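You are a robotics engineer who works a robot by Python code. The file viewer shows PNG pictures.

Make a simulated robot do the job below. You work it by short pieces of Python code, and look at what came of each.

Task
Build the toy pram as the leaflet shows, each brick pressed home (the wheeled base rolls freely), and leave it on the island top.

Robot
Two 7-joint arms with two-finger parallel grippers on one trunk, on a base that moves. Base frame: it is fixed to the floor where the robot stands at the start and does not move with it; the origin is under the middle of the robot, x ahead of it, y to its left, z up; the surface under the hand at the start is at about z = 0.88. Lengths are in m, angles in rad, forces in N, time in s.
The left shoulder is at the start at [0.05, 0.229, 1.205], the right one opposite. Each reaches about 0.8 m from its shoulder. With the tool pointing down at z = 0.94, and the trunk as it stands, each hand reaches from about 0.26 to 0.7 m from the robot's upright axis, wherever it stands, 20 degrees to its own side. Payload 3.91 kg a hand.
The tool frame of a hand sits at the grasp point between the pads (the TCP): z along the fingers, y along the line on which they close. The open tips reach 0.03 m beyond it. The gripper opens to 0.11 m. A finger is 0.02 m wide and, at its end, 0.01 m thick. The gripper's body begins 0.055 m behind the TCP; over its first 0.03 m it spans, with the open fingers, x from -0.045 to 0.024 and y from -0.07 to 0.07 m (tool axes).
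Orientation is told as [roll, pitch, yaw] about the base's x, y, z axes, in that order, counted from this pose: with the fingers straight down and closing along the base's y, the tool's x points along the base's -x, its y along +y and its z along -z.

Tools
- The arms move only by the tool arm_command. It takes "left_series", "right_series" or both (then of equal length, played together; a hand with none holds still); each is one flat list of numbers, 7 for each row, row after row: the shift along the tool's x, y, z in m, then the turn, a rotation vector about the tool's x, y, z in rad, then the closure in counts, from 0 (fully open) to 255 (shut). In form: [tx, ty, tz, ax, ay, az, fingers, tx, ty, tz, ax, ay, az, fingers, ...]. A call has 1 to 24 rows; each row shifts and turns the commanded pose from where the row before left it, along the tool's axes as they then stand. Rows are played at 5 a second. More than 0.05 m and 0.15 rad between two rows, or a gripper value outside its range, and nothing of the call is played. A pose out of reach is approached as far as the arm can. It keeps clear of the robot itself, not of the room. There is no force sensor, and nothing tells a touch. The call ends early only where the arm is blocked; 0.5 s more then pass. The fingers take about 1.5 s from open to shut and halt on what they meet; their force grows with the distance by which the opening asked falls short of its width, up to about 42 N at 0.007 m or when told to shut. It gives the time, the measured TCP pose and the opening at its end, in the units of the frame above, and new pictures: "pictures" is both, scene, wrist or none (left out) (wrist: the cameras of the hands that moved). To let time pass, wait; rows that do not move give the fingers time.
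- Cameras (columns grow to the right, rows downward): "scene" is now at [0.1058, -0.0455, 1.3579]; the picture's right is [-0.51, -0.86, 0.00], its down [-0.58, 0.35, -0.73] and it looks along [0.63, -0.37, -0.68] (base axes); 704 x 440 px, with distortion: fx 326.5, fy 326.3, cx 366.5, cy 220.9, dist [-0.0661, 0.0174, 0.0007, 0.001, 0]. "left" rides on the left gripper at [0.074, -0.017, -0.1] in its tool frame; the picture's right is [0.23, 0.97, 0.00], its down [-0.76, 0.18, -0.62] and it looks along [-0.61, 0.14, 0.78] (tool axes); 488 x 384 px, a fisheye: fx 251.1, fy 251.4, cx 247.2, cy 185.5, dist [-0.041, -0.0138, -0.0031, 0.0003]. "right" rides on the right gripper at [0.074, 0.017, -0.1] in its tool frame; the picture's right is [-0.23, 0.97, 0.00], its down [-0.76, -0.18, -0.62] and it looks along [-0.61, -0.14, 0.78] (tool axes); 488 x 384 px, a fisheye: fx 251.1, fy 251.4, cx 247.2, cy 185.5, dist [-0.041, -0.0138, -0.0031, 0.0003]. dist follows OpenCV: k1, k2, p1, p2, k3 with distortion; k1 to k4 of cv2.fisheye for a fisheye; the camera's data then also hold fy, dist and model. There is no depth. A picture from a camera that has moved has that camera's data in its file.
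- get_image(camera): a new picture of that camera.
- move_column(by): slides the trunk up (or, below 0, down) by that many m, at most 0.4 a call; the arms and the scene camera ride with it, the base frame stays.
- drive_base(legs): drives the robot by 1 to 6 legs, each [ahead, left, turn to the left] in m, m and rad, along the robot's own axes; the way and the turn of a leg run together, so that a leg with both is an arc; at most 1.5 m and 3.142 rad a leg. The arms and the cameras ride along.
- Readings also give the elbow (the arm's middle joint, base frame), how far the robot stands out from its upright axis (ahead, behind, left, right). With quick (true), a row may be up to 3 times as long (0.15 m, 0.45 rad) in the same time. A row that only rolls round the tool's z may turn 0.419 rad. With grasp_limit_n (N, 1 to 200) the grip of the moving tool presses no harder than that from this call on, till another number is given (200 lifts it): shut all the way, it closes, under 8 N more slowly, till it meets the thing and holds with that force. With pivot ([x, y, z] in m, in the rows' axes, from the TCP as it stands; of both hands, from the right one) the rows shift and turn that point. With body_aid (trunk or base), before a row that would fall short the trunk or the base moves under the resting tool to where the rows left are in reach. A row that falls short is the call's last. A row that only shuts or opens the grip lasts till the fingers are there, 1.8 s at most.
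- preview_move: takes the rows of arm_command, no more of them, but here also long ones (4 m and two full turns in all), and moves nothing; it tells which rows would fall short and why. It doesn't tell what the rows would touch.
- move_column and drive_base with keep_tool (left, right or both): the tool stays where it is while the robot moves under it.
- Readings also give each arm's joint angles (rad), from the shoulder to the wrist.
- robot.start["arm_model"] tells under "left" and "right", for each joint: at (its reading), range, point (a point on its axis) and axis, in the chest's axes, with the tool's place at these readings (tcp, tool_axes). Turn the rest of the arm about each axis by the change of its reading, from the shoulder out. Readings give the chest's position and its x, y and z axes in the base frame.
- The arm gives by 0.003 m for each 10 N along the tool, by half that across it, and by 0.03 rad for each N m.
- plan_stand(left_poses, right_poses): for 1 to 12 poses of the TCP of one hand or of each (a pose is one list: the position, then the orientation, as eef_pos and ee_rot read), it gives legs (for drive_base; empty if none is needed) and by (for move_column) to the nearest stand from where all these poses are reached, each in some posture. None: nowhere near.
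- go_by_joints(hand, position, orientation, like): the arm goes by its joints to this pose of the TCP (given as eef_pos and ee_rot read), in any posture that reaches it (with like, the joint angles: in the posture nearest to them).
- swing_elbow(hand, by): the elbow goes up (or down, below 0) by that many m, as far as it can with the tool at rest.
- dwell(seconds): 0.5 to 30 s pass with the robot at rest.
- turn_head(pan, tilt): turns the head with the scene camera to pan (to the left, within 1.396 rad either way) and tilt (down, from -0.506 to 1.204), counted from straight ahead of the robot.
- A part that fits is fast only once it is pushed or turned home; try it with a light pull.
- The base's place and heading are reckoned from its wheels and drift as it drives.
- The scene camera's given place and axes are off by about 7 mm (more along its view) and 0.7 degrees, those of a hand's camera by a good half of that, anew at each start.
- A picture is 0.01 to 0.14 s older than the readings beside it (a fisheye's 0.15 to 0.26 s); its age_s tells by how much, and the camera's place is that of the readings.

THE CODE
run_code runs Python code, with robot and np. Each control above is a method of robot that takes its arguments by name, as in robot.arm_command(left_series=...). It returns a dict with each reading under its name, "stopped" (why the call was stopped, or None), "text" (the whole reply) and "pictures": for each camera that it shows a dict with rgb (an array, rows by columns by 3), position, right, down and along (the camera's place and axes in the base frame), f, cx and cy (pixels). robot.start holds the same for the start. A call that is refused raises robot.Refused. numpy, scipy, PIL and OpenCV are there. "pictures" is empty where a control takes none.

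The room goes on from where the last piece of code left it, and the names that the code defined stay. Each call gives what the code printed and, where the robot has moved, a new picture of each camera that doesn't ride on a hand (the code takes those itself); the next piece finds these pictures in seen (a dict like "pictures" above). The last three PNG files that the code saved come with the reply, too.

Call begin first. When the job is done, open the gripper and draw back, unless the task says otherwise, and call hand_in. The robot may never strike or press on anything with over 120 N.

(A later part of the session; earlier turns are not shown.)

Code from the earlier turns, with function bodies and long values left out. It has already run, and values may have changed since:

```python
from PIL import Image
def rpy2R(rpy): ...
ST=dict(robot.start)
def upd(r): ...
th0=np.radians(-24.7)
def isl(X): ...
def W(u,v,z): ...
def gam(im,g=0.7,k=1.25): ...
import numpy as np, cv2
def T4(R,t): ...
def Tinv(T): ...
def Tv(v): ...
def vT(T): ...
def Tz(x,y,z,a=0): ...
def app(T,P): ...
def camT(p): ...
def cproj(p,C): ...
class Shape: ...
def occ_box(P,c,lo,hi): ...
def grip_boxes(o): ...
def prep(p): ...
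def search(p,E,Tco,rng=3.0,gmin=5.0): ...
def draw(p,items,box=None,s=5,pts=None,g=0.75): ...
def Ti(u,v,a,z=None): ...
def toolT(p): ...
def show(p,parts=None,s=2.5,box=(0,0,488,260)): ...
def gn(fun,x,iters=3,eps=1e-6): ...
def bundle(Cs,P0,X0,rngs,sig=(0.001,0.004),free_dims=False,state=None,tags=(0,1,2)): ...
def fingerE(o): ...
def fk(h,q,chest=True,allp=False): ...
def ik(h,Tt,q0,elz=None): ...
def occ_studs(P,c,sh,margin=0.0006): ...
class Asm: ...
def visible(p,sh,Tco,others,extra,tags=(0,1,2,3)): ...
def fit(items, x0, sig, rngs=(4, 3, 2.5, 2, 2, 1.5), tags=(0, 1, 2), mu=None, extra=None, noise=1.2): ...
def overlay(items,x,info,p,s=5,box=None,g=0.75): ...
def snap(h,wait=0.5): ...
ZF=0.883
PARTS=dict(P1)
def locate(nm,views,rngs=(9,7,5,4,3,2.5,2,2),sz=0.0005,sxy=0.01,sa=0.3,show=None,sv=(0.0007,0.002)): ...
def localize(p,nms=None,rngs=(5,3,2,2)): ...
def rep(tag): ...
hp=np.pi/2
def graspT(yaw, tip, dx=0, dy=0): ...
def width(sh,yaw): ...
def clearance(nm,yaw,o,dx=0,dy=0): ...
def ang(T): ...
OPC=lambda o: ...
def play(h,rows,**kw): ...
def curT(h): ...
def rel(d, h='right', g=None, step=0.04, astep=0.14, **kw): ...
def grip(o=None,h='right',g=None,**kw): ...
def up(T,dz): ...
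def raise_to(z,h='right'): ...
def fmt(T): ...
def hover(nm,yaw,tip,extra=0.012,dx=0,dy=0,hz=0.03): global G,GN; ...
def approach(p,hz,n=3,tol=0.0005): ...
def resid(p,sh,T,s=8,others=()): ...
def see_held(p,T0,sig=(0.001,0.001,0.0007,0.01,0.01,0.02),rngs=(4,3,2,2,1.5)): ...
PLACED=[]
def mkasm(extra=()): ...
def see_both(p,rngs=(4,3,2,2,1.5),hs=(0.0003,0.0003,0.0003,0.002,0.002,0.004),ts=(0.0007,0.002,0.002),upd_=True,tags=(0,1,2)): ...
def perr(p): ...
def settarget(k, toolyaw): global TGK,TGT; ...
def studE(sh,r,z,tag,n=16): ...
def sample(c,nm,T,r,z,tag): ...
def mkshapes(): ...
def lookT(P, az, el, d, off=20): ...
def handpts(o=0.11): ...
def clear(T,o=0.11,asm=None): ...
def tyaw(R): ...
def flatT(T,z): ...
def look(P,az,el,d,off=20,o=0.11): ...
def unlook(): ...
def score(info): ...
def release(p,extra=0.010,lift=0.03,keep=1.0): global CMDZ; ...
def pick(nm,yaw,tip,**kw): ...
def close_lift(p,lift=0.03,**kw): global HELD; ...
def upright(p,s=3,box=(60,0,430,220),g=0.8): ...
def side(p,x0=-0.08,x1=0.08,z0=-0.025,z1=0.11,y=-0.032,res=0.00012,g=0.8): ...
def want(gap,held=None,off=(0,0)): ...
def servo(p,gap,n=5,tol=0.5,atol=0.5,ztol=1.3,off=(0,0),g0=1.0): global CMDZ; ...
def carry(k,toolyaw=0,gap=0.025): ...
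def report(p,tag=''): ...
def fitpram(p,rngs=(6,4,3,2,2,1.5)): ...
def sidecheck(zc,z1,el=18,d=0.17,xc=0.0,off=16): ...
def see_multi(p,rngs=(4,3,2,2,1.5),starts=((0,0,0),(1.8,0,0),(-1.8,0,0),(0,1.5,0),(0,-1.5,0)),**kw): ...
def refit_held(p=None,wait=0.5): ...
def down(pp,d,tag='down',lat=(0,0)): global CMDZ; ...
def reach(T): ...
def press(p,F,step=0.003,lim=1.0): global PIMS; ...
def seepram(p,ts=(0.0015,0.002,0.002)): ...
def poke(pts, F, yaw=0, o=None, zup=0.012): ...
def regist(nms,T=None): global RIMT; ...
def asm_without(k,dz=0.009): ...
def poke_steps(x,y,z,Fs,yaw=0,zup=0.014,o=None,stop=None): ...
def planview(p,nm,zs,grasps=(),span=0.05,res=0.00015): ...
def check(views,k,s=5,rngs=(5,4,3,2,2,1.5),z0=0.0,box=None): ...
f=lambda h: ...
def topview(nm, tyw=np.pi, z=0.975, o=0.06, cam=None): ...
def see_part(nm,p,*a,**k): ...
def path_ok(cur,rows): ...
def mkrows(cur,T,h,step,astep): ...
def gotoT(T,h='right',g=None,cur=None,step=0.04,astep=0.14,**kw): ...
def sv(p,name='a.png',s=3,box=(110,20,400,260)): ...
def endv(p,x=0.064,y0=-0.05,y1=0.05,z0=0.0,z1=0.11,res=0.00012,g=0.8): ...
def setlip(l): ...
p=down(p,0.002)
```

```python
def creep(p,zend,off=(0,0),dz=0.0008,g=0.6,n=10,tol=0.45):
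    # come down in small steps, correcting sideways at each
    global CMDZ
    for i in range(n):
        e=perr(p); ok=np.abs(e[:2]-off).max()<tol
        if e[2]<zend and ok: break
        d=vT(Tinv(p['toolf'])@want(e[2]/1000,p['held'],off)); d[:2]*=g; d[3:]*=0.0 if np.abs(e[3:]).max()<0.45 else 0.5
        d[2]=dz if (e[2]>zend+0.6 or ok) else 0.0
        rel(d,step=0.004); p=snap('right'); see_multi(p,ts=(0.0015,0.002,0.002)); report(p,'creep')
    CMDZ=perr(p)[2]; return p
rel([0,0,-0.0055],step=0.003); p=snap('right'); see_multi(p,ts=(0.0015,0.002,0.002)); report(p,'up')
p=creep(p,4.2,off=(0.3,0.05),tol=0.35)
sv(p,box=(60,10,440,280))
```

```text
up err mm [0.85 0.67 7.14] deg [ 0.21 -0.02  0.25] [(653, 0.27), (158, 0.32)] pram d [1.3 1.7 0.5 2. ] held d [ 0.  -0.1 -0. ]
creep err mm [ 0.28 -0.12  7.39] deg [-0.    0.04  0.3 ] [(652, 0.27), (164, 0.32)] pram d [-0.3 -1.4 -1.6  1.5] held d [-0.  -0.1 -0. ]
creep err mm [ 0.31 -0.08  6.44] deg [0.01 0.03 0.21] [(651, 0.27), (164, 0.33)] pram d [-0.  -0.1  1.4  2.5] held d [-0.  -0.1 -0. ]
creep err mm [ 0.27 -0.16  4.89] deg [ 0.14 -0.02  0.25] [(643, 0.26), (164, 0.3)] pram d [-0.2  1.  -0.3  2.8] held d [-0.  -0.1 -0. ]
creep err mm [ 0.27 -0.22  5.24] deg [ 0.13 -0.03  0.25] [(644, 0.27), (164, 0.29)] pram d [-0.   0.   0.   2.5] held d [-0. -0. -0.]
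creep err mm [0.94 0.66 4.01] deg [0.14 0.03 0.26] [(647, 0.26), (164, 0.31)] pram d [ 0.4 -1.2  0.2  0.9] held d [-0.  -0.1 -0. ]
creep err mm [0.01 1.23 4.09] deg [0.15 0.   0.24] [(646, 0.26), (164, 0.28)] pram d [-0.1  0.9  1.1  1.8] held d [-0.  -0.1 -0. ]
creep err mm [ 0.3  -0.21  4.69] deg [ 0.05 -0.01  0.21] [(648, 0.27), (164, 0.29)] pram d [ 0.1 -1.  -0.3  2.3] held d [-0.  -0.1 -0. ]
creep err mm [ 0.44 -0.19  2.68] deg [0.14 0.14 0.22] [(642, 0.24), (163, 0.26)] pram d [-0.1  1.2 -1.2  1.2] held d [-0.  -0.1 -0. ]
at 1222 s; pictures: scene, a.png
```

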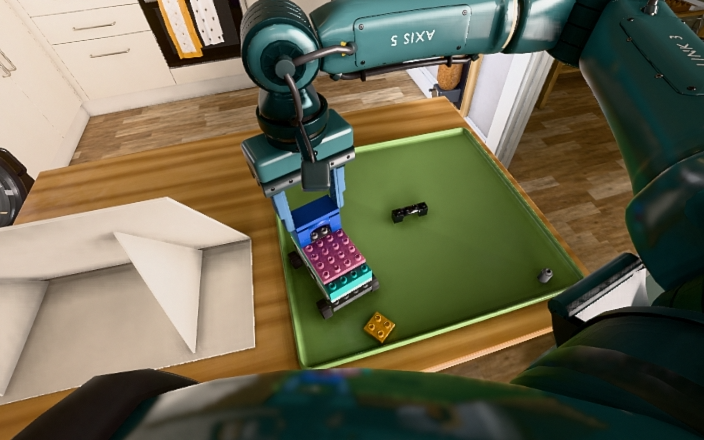

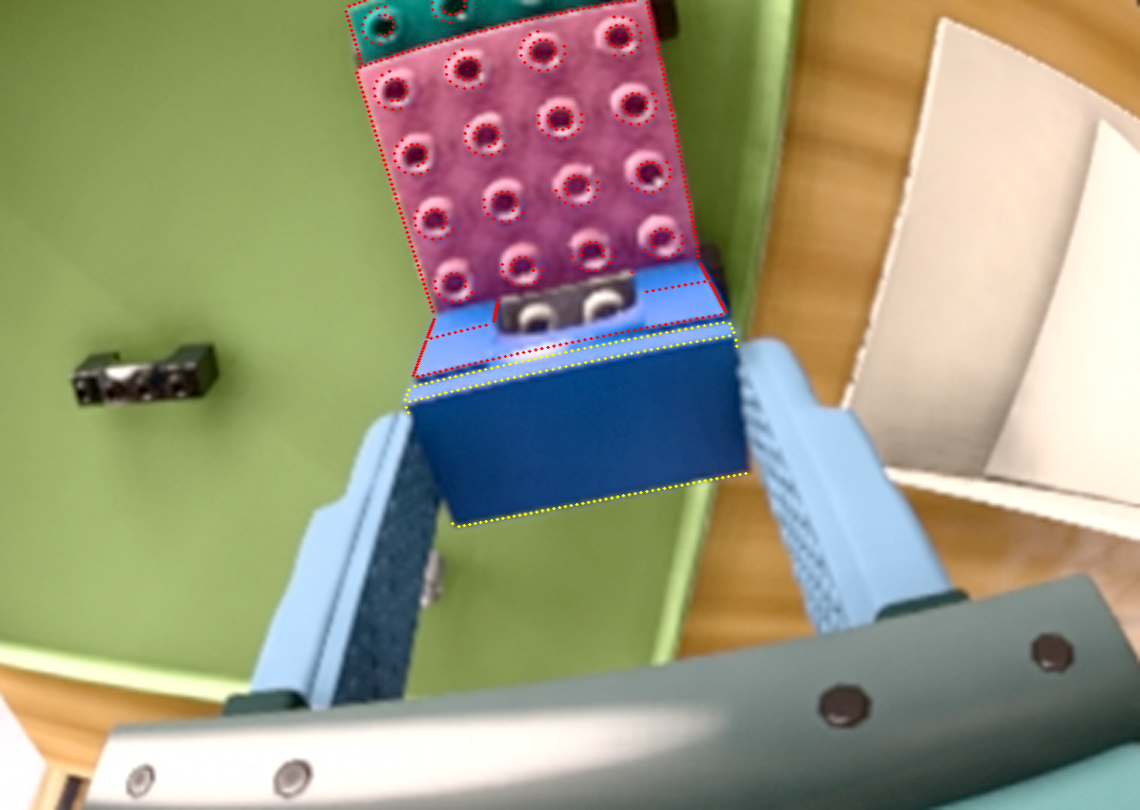

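```python
p=down(p,0.002); p=down(p,0.002)
sv(p,box=(60,10,440,280))
```

```text
down cmd 0.7 F~6 z 1034.3 err [ 0.49 -0.11  2.35] [0.12 0.18 0.02] [(645, 0.26), (164, 0.25)] held [-0.5  0.1 32.4]
down cmd -1.3 F~11 z 1034.0 err [ 0.56 -0.11  1.96] [ 0.1   0.17 -0.03] [(648, 0.26), (164, 0.23)] held [-0.6  0.1 32.4]
at 1224 s; pictures: scene, a.png
```

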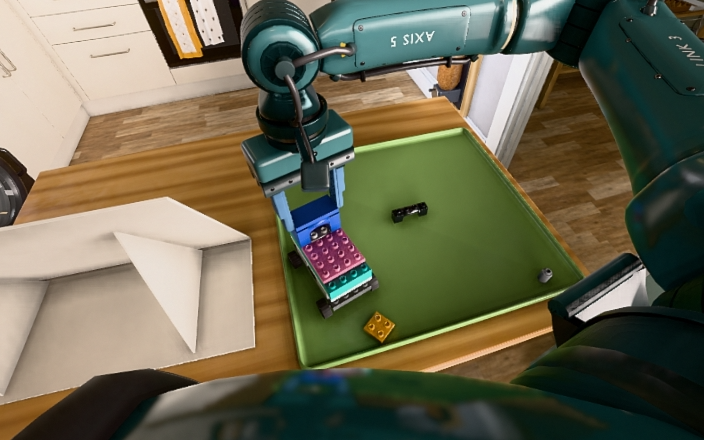

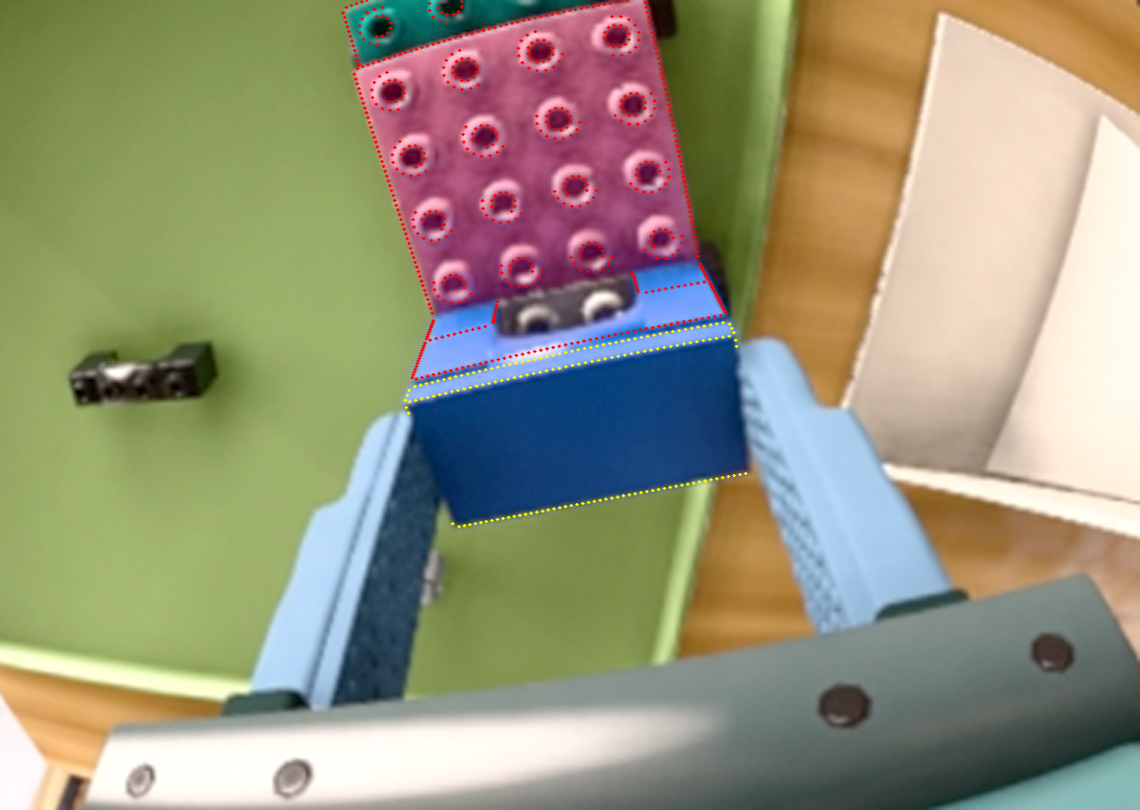

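```python
for i in range(4):
    p=down(p,0.0027); e=perr(p)
    if np.abs(e[:2]).max()>1.1 or np.abs(e[3:]).max()>1.6 or p['bad']: print('off line'); break
sv(p,box=(60,10,440,280))
```

```text
down cmd -4.0 F~20 z 1033.7 err [ 0.62 -0.08  1.87] [ 0.07  0.03 -0.05] [(686, 0.28), (164, 0.25)] held [-0.6  0.1 32.4]
down cmd -6.7 F~28 z 1033.1 err [ 0.7  -0.01  1.53] [ 0.05  0.   -0.06] [(644, 0.25), (164, 0.21)] held [-0.6  0.1 32.3]
down cmd -9.4 F~33 z 1029.8 err [0.4  0.01 0.37] [-0.26 -0.34  0.06] [(653, 0.25), (140, 0.25)] held [-0.5  0.1 31.6]
down cmd -12.1 F~42 z 1029.8 err [0.37 0.02 0.39] [-0.32 -0.38  0.02] [(649, 0.23), (137, 0.26)] held [-0.4  0.2 31.6]
at 1229 s; pictures: scene, a.png
```

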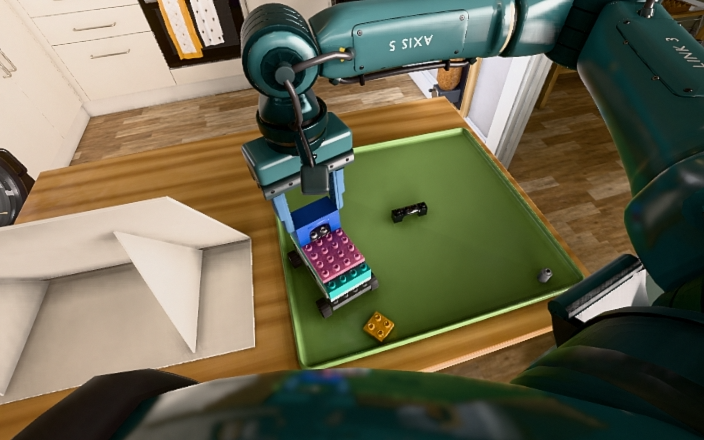

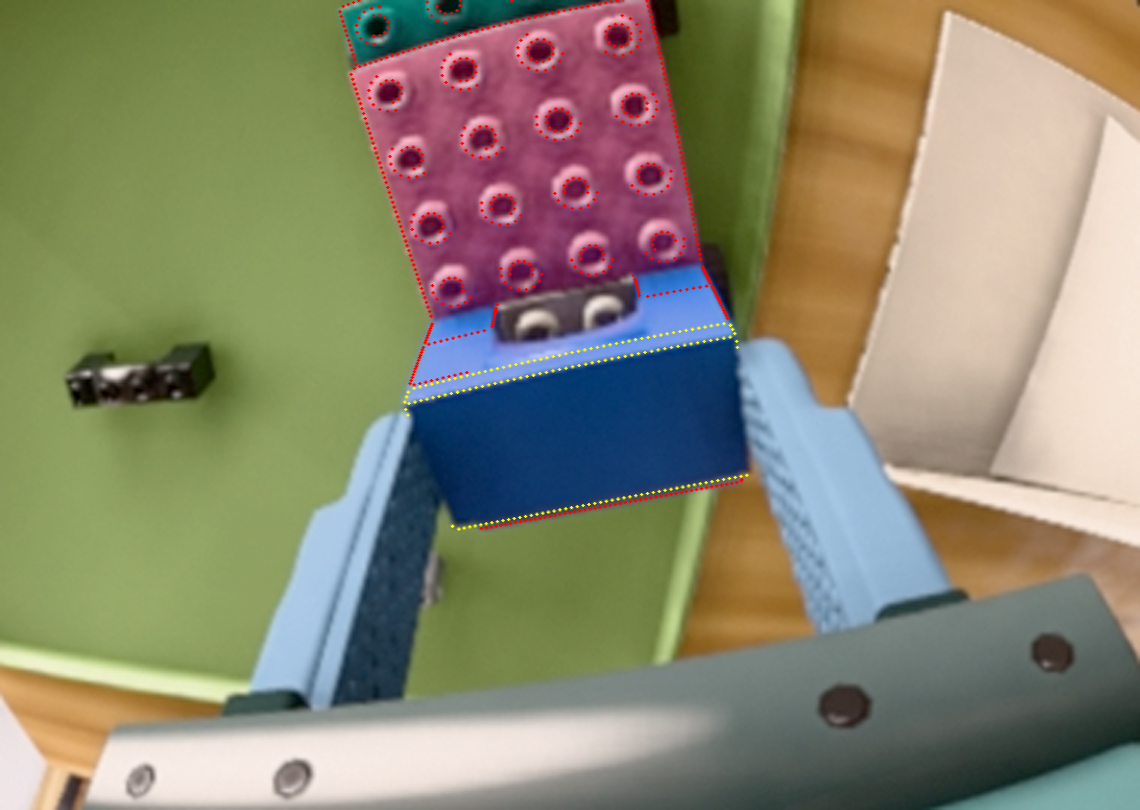

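```python
release(p,extra=0.010,lift=0.03)
PLACED.append('tile'); ASM=mkasm(); ZT=1.075
p=poke([(0.032,0,0.1016),(0.032,0.016,0.1016),(0.032,-0.016,0.1016)],45,yaw=0)
v3=look([0.04,-0.032,0.085],270,5,0.09,13)
if v3 is not None:
    fitpram(v3); unlook()
    Image.fromarray(side(v3,x0=0.0,x1=0.075,z0=0.05,z1=0.11,res=0.00006)).save('a.png')
```

```text
poke (0.032, 0, 0.1016) tip off [0.  0.1 4.8] [(752, 0.25)]
   pressed, tip [ 0.4 -0.3  0.3] [(743, 0.3)]
poke (0.032, 0.016, 0.1016) tip off [ 0.1 -0.9  3.9] [(759, 0.3)]
   pressed, tip [-0.2  0.6  0.5] [(793, 0.26)]
poke (0.032, -0.016, 0.1016) tip off [1.  0.4 4.7] [(738, 0.24)]
   pressed, tip [-0.1  0.   0.3] [(733, 0.29)]
look 270 5 (33, 57, 68) [1.203, 1.096, -1.494, 1.878, -0.492, 0.852, 1.6] elbow z 1.1564
pram [0.6095 0.1537 0.9026] 16.4 moved [-1.8  1.7 -9.8] [(281, 0.44)]
at 1269 s; pictures: scene, a.png
```

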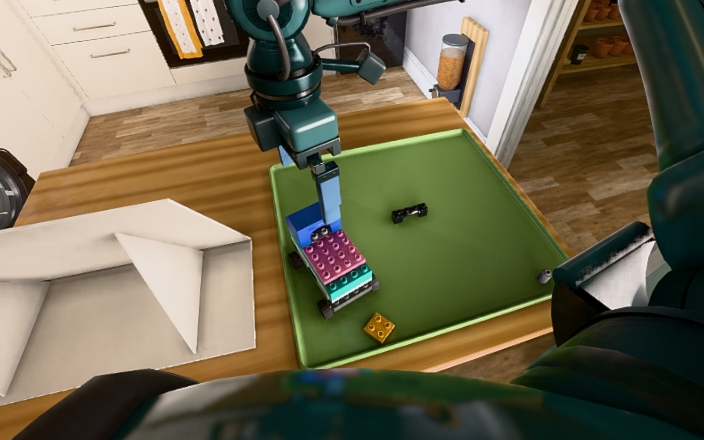

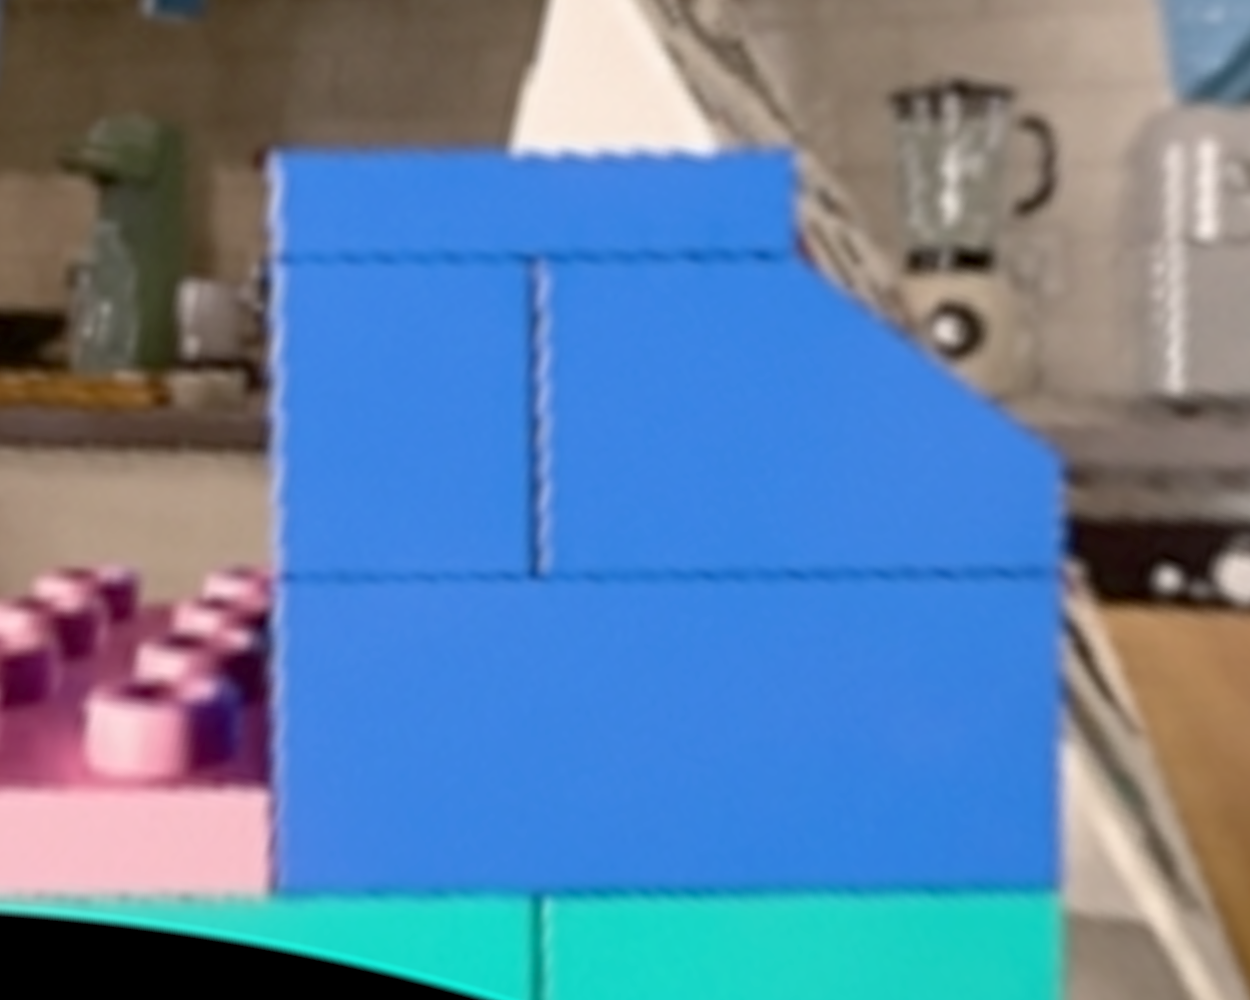

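```python
print(isl(PARTS['yellow'][1][:3,3]),ang(PARTS['yellow'][1]))
for y in (0,hp,np.pi,-hp):
    T=PARTS['yellow'][1]@graspT(y,0.0033); print(round(np.degrees(y)),clearance('yellow',y,0.042),clear(T,0.042),reach(T),reach(up(T,0.16)))
```

```text
[[0.5061 0.1079 0.883 ]] 36.492758555024835
0 (np.float64(-2.7), 'rim') (9, -21, 85) (array([ 1.14,  0.81, -1.63,  2.46, -2.04,  1.57, -1.92]), np.float64(0.0)) (array([ 1.65,  0.79, -1.39,  2.5 , -1.32,  1.67, -1.85]), np.float64(0.0247))
90 (np.float64(-7.2), 'rim') (2, -21, 91) (array([ 1.14,  0.81, -1.63,  2.46, -2.04,  1.57,  2.79]), np.float64(0.0)) (array([ 1.65,  0.79, -1.39,  2.5 , -1.32,  1.67,  2.87]), np.float64(0.0249))
180 (np.float64(-2.7), 'rim') (14, -21, 96) (array([ 1.14,  0.81, -1.63,  2.46, -2.04,  1.57,  1.22]), np.float64(0.0)) (array([ 1.65,  0.79, -1.39,  2.5 , -1.32,  1.67,  1.3 ]), np.float64(0.0244))
-90 (np.float64(-7.2), 'rim') (2, -21, 61) (array([ 1.14,  0.81, -1.63,  2.46, -2.04,  1.57, -0.35]), np.float64(0.0)) (array([ 1.65,  0.79, -1.39,  2.5 , -1.33,  1.67, -0.27]), np.float64(0.0242))
at 1269 s; pictures: none, as the robot has not moved
```

```python
gotoT(T4(rpy2R([0,0,th0-np.pi]),W(0.69,0.0,1.075)),g=OPC(0.09))
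r=robot.drive_base(legs=[[-0.05,0,0]]); upd(r); print(r['stopped'],{k:v for k,v in r.items() if 'base' in k})
regist(['black','round1','round2','yellow','base'] if False else ['black','round1','base'],T4(rpy2R([0,0,th0-np.pi]),W(0.64,0.03,1.06)))
p=snap('right'); Image.fromarray(p['rgb']).resize((976,768),Image.BICUBIC).save('a.png')
for k in PARTS: print(k,isl(PARTS[k][1][:3,3]),ang(PARTS[k][1]))
```

```text
None {}
regist [ 1.0838  0.6364 -3.8321] -0.005521711357175096 [(179, 0.38), (0, -1), (387, 0.28)]
yellow [[0.5074 0.1098 0.883 ]] 36.17638779856924
black [[ 0.6891 -0.0068  0.883 ]] 92.24460078066977
round1 [[0.786  0.1082 0.8829]] -0.1998315347020707
round2 [[ 0.5075 -0.1639  0.883 ]] -0.19983153469823378
base [[0.6111 0.155  0.9026]] 16.116592929529446
at 1275 s; pictures: scene, a.png
```

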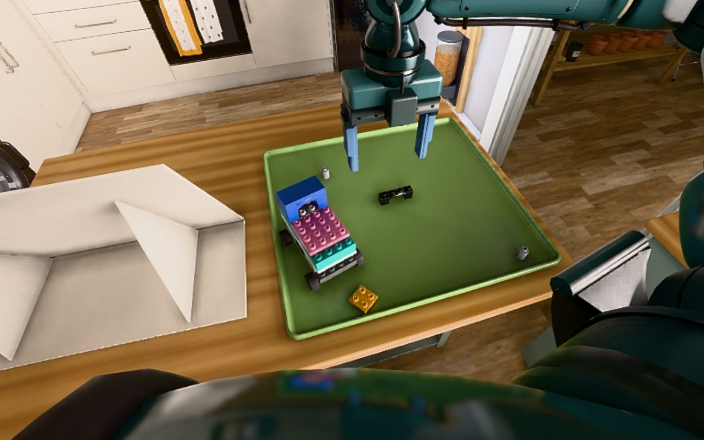

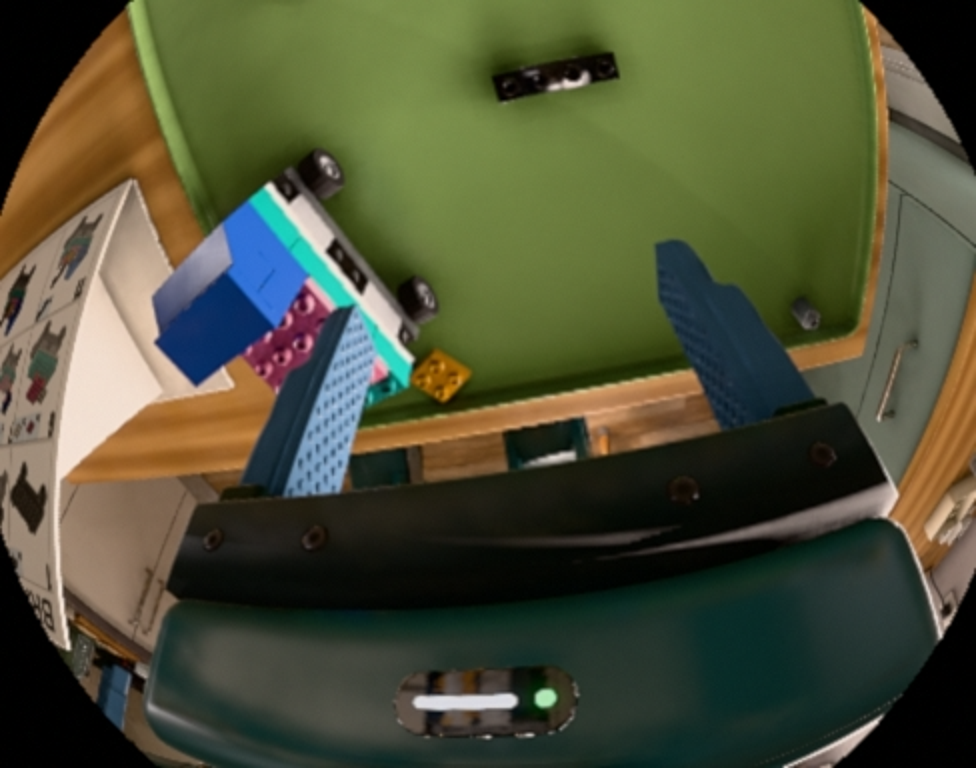

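```python
p=topview('yellow',-hp,z=0.985,o=0.08,cam=W(0.505,0.125,0.9))
if p is not None:
    Image.fromarray(p['rgb']).resize((976,768),Image.BICUBIC).save('a.png')
    im=planview(p,'yellow',[ZF,0.894],[(np.pi,0.042,0,0)]); (Image.fromarray(im) if isinstance(im,np.ndarray) else im).save('b.png'); py=p
```

```text
clear (32, 48, 110) (array([ 1.35,  0.98, -1.51,  2.48, -1.74,  1.59,  0.13]), np.float64(0.0))
yellow [-1.6821 -1.6593  3.8334  0.306   0.03   -0.0493] [(173, 0.18)] [[0.5071 0.1075 0.883 ]] 36.396024507286484
at 1281 s; pictures: scene, a.png, b.png
```

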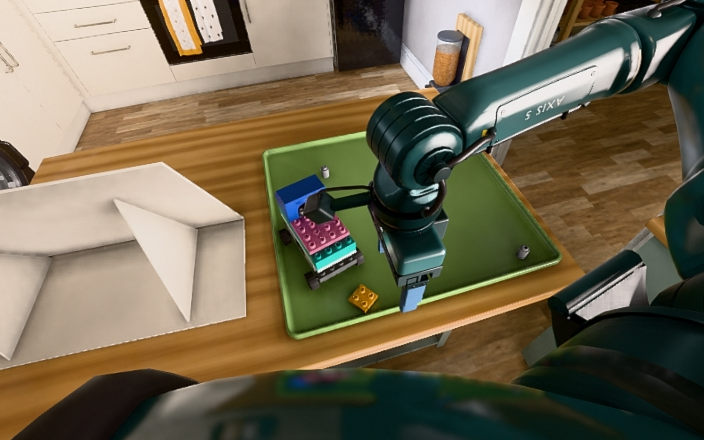

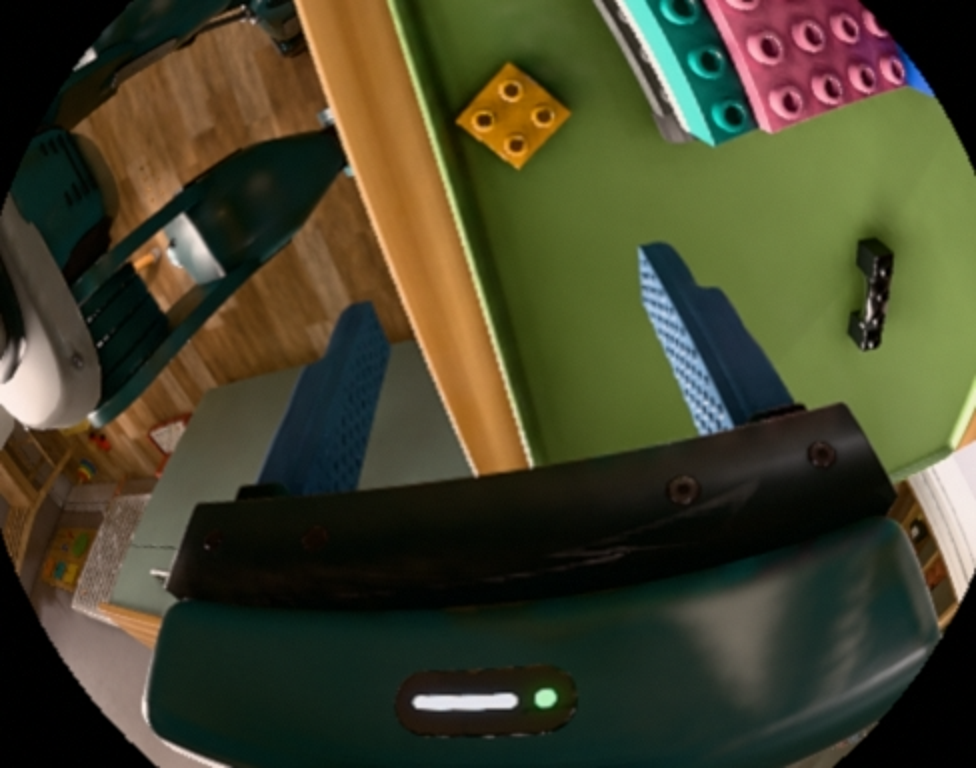

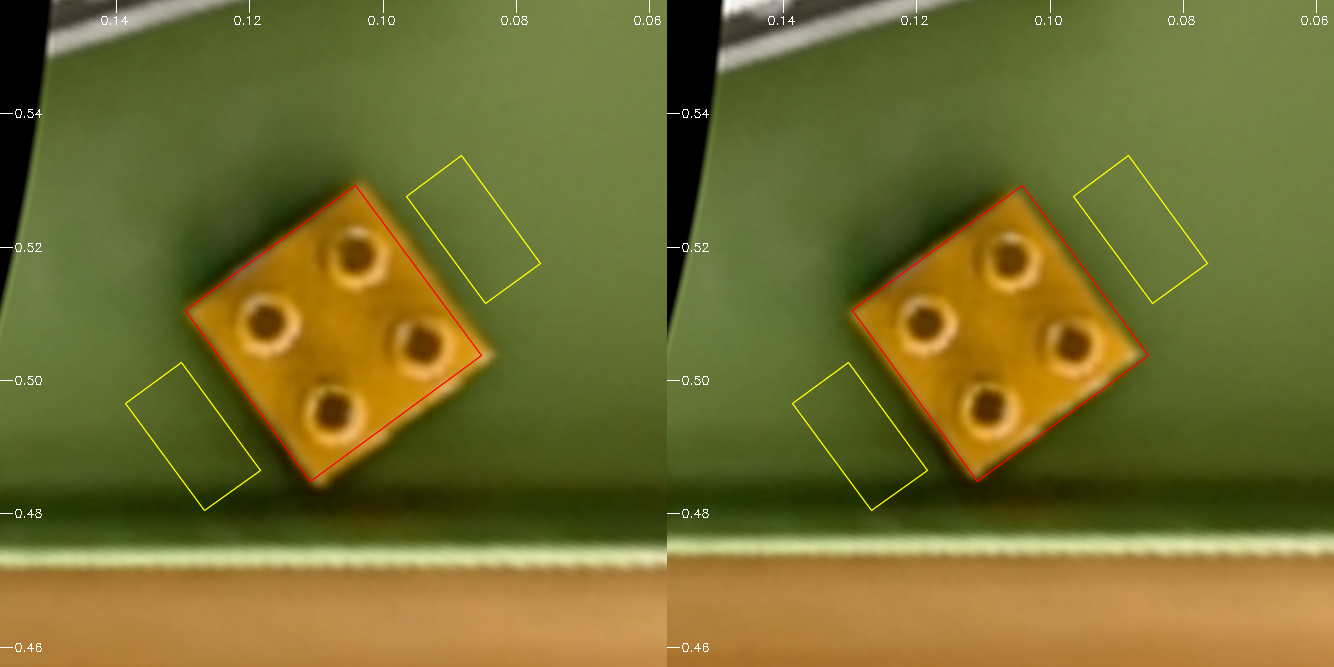

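```python
T=PARTS['yellow'][1]@graspT(np.pi,0.0033,0,-0.0005); print(clear(T,0.039),clear(up(T,0.02),0.039),reach(T),reach(up(T,0.159)))
ZT0=ZT; ZT=1.06
p=pick('yellow',np.pi,0.0033,extra=0.0075,dy=0.0,hz=0.03)
ZT=ZT0
sv(p,box=(60,10,440,280))
```

```text
(15, -21, 97) (20, -1, 97) (array([ 1.21,  0.81, -1.6 ,  2.31, -1.95,  1.53,  1.08]), np.float64(0.0)) (array([ 1.61,  0.8 , -1.38,  2.35, -1.4 ,  1.71,  1.14]), np.float64(0.0))
part shift [ 0.6546 -0.0938  0.479   0.6185 -0.0201  0.123 ] [(169, 0.23)] open 0.0396 to grasp mm [ 4.23  2.48 29.7 ]  deg [0.07 0.1  0.13] q [1.656, 0.757, -1.951, 2.353, -1.756, 1.302, 1.173]
 left mm [-1.95 -0.71  1.2 ]  deg [-0.18 -0.36  0.36] [(149, 0.24)]
 left mm [ 0.78 -0.   -1.46]  deg [ 0.13  0.07 -0.3 ] [(155, 0.17)]
at 1287 s; pictures: scene, a.png
```

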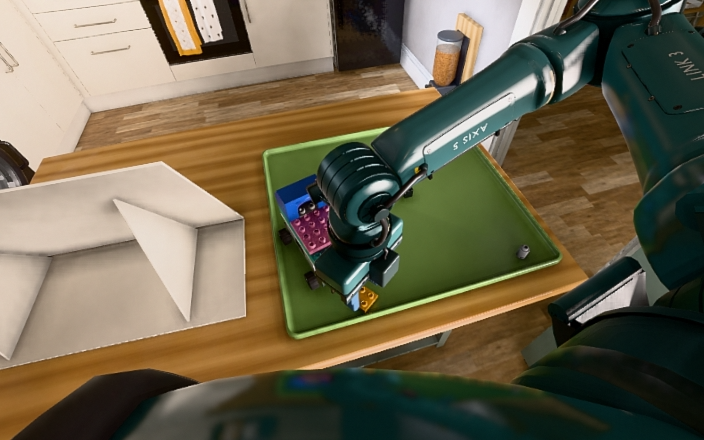

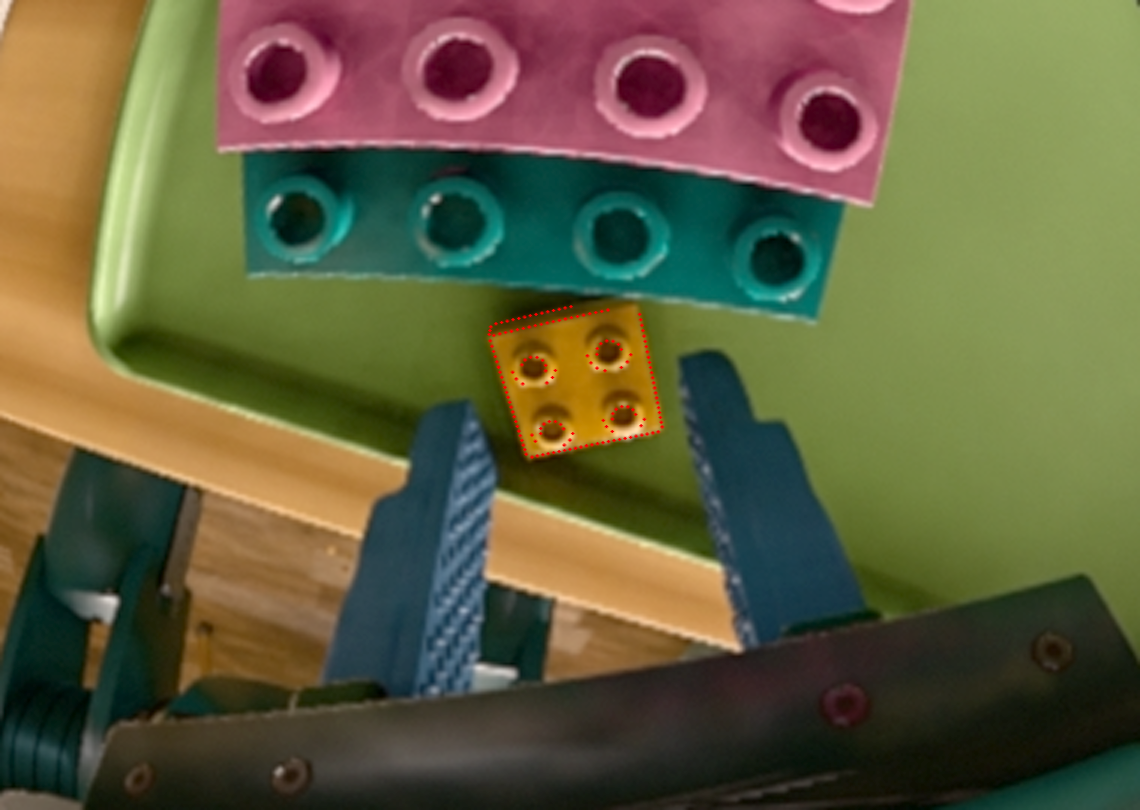

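```python
p=approach(p,0.009,n=1,tol=0.0008)
p=approach(p,0.0,n=1,tol=0.0008)
sv(p,box=(60,10,440,280)); print(p['tool'][2,3],ST['right_opening'])
```

```text
left mm [-1.48  0.85  1.53]  deg [ 0.13  0.1  -0.3 ] [(123, 0.33)]
 left mm [ 0.56 -0.71 -1.28]  deg [0.17 0.14 0.32] [(90, 0.14)]
0.915133256515501 0.0396
at 1290 s; pictures: scene, a.png
```

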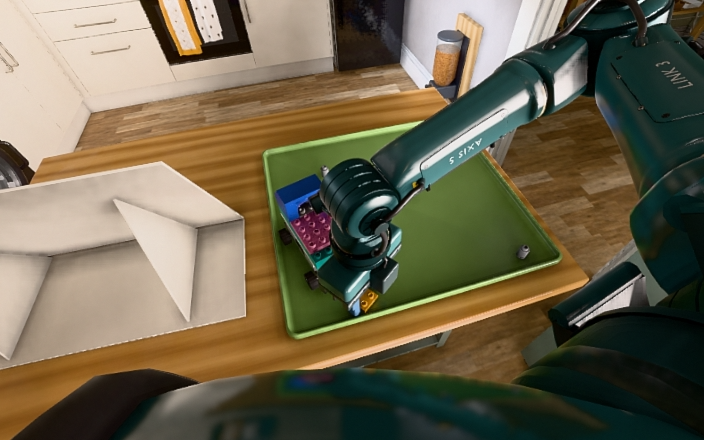

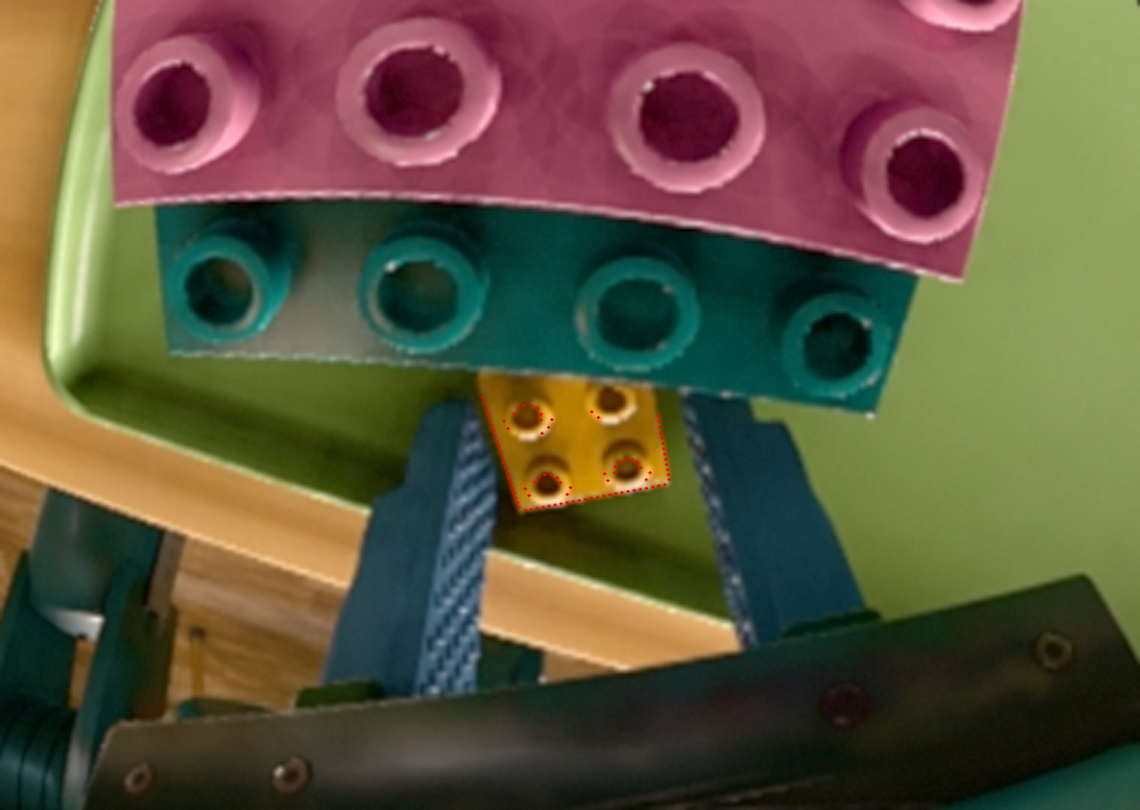

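```python
p=approach(p,0.0,n=2,tol=0.0007)
p=close_lift(p,0.035)
sv(p,box=(60,10,440,280))
```

```text
left mm [-0.85 -0.47  0.92]  deg [-0.15 -0.35 -0.76] [(100, 0.21)]
 left mm [ 0.31  0.57 -1.16]  deg [0.15 0.03 0.68] [(93, 0.21)]
opening 0.0305
held: shift [-0.1  -0.26  0.   -0.07 -0.03 -0.88] [(123, 0.23)] 
 vs nominal mm [ 0.2   0.34 -1.16]  deg [0.15 0.03 0.05] open 0.0305
at 1294 s; pictures: scene, a.png
```

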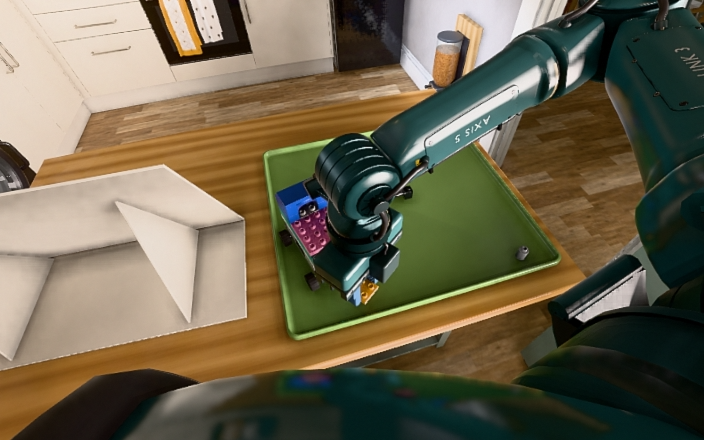

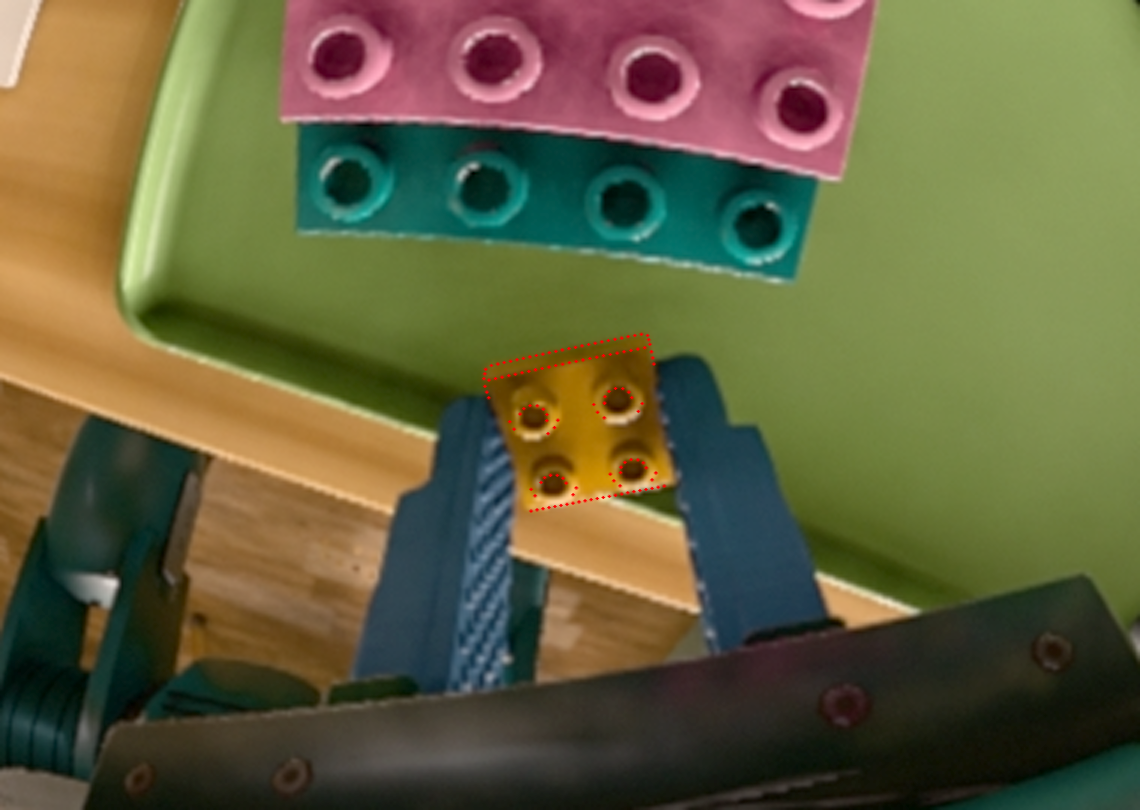

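```python
p=carry('yellow',0,0.022)
p=servo(p,0.010,n=3,off=(0.2,0))
p=creep(p,4.4,off=(0.2,0.0),tol=0.35,n=12)
sv(p,box=(60,10,440,280))
```

```text
yaw off wish 0.1
refit held [ 0.2   0.08 -0.38 -0.06 -0.27 -0.55] [(119, 0.48)] mm [ 0.4   0.26 -0.78]  deg [0.15 0.04 0.08] 0.0305
carry err mm [-0.11  2.58 26.29] deg [ 0.06  0.19 -1.03] [(528, 0.73), (123, 0.52)] pram d [ 0.2 -2.4 15.1 -6.4] held d [-0.  0. -0.]
[1.623, 0.661, -1.646, 1.998, -1.55, 1.511, -1.883]
servo err mm [1.15 2.72 5.21] deg [ 0.14 -0.18  0.16] [(623, 0.51), (121, 0.66)] pram d [-0.7 -1.5 -6.   1.3] held d [ 0.   0.1 -0. ]
servo err mm [1.01 0.38 5.21] deg [ 0.22 -0.24 -0.04] [(616, 0.49), (120, 0.62)] pram d [-0.7  0.1  2.7  0.9] held d [-0.  0. -0.]
servo err mm [0.52 0.88 7.93] deg [-0.15  0.14 -0.03] [(619, 0.41), (119, 0.67)] pram d [-0.2  1.6  0.2  2. ] held d [-0.  0.  0.]
creep err mm [-0.36  0.04  7.02] deg [-0.22  0.07 -0.06] [(616, 0.52), (119, 0.59)] pram d [ 1.9 -2.2  0.9 -0.1] held d [ 0.  0. -0.]
creep err mm [-0.16  0.18  5.38] deg [-0.19  0.14  0.09] [(606, 0.5), (118, 0.56)] pram d [-2.5  0.7 -1.9  1.1] held d [-0.  0.  0.]
creep err mm [ 0.12 -0.32  5.3 ] deg [-0.07 -0.03 -0.07] [(603, 0.48), (119, 0.56)] pram d [ 1.  -0.5  1.4  0.9] held d [-0.  0.  0.]
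creep err mm [ 0.28 -0.33  5.29] deg [-0.07  0.02 -0.06] [(613, 0.52), (119, 0.46)] pram d [-0.2 -0.1 -0.5  0.9] held d [-0.  0. -0.]
creep err mm [ 0.31 -0.29  5.04] deg [-0.14  0.12 -0.07] [(609, 0.52), (119, 0.49)] pram d [-0.5  1.1  0.4  0.8] held d [-0.  0. -0.]
creep err mm [ 0.44 -0.27  5.06] deg [-0.14  0.15 -0.09] [(613, 0.53), (119, 0.55)] pram d [-0.1 -0.   0.4  0.7] held d [-0.  0.  0.]
creep err mm [ 0.46 -0.13  5.  ] deg [-0.13  0.15  0.  ] [(611, 0.51), (119, 0.58)] pram d [-0.  -0.  -1.5  0.8] held d [-0.  0. -0.]
creep err mm [ 0.48 -0.08  4.9 ] deg [-0.12  0.15  0.04] [(617, 0.51), (118, 0.53)] pram d [-0.  -0.  -0.9  0.9] held d [-0.  0. -0.]
creep err mm [ 0.48 -0.1   5.05] deg [-0.03  0.15  0.01] [(614, 0.47), (120, 0.55)] pram d [0.1 0.1 0.8 0.7] held d [-0.  0. -0.]
creep err mm [ 0.38 -0.01  4.97] deg [-0.05  0.12  0.18] [(615, 0.49), (120, 0.56)] pram d [-0.3 -0.2 -3.   0.8] held d [-0.  0. -0.]
creep err mm [0.43 0.   4.97] deg [-0.05  0.13  0.17] [(613, 0.5), (119, 0.49)] pram d [-0.1  0.1  0.1  0.7] held d [-0.  0. -0.]
creep err mm [0.31 0.02 4.95] deg [-0.03  0.05  0.18] [(613, 0.5), (118, 0.54)] pram d [-0.6 -0.3 -1.2  0.6] held d [-0.  0. -0.]
at 1317 s; pictures: scene, a.png
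```

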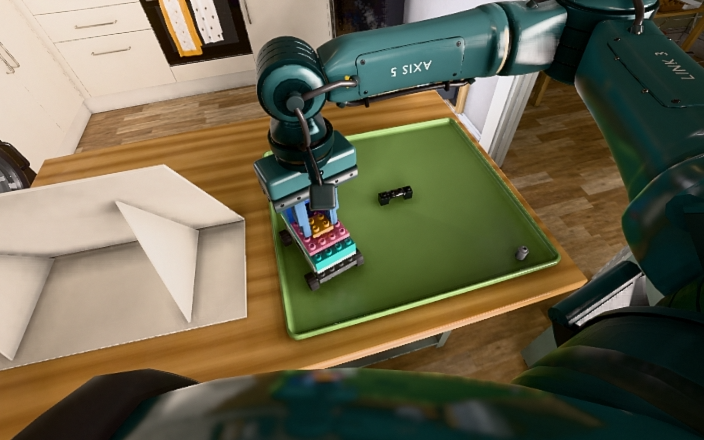

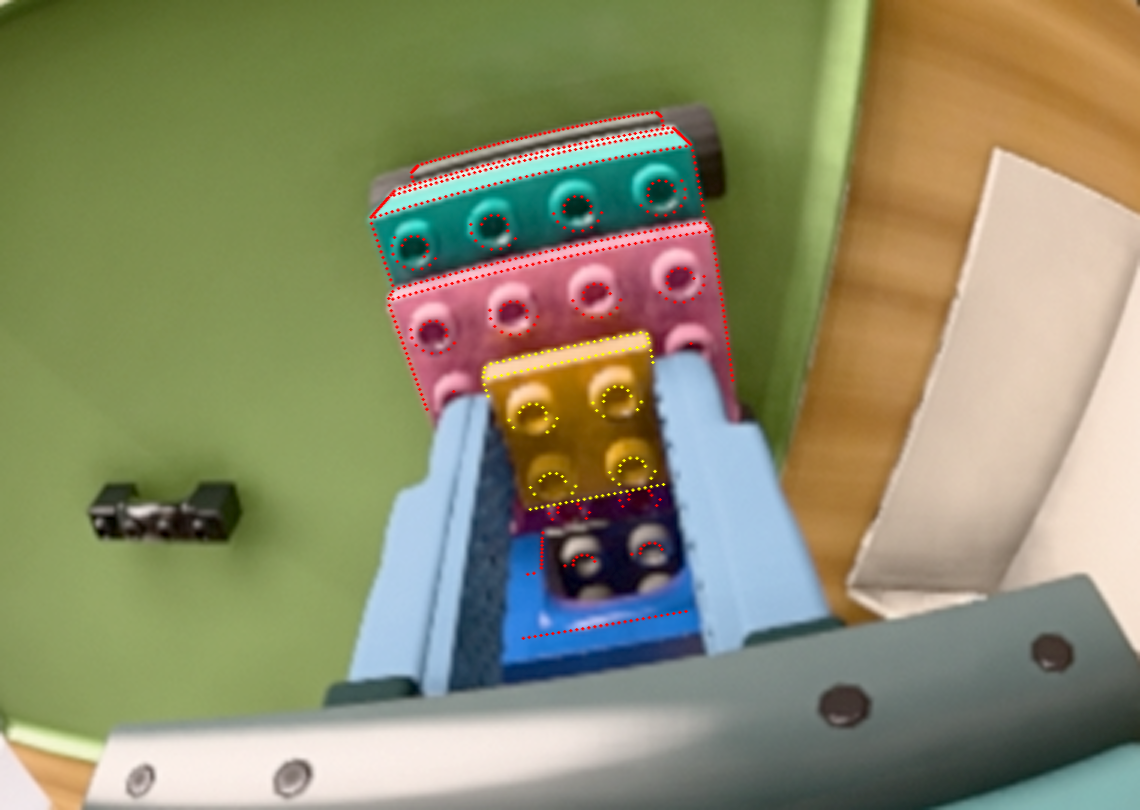

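```python
pst=p
rel([0,0,-0.009],step=0.003); p=snap('right'); see_multi(p,ts=(0.0015,0.002,0.002)); report(p,'up')
Image.fromarray(gam(pst['rgb'][40:220,170:320],0.8,1.0)).resize((1050,1260),Image.BICUBIC).save('a.png')
im=pst['ov'](7,(170,40,320,220)); (Image.fromarray(im) if isinstance(im,np.ndarray) else im).save('b.png')
```

```text
up err mm [ 0.   -0.18  6.56] deg [-0.12  0.06 -0.  ] [(620, 0.5), (120, 0.53)] pram d [0.  1.1 4.1 1.5] held d [-0.  0. -0.]
at 1319 s; pictures: scene, a.png, b.png
```

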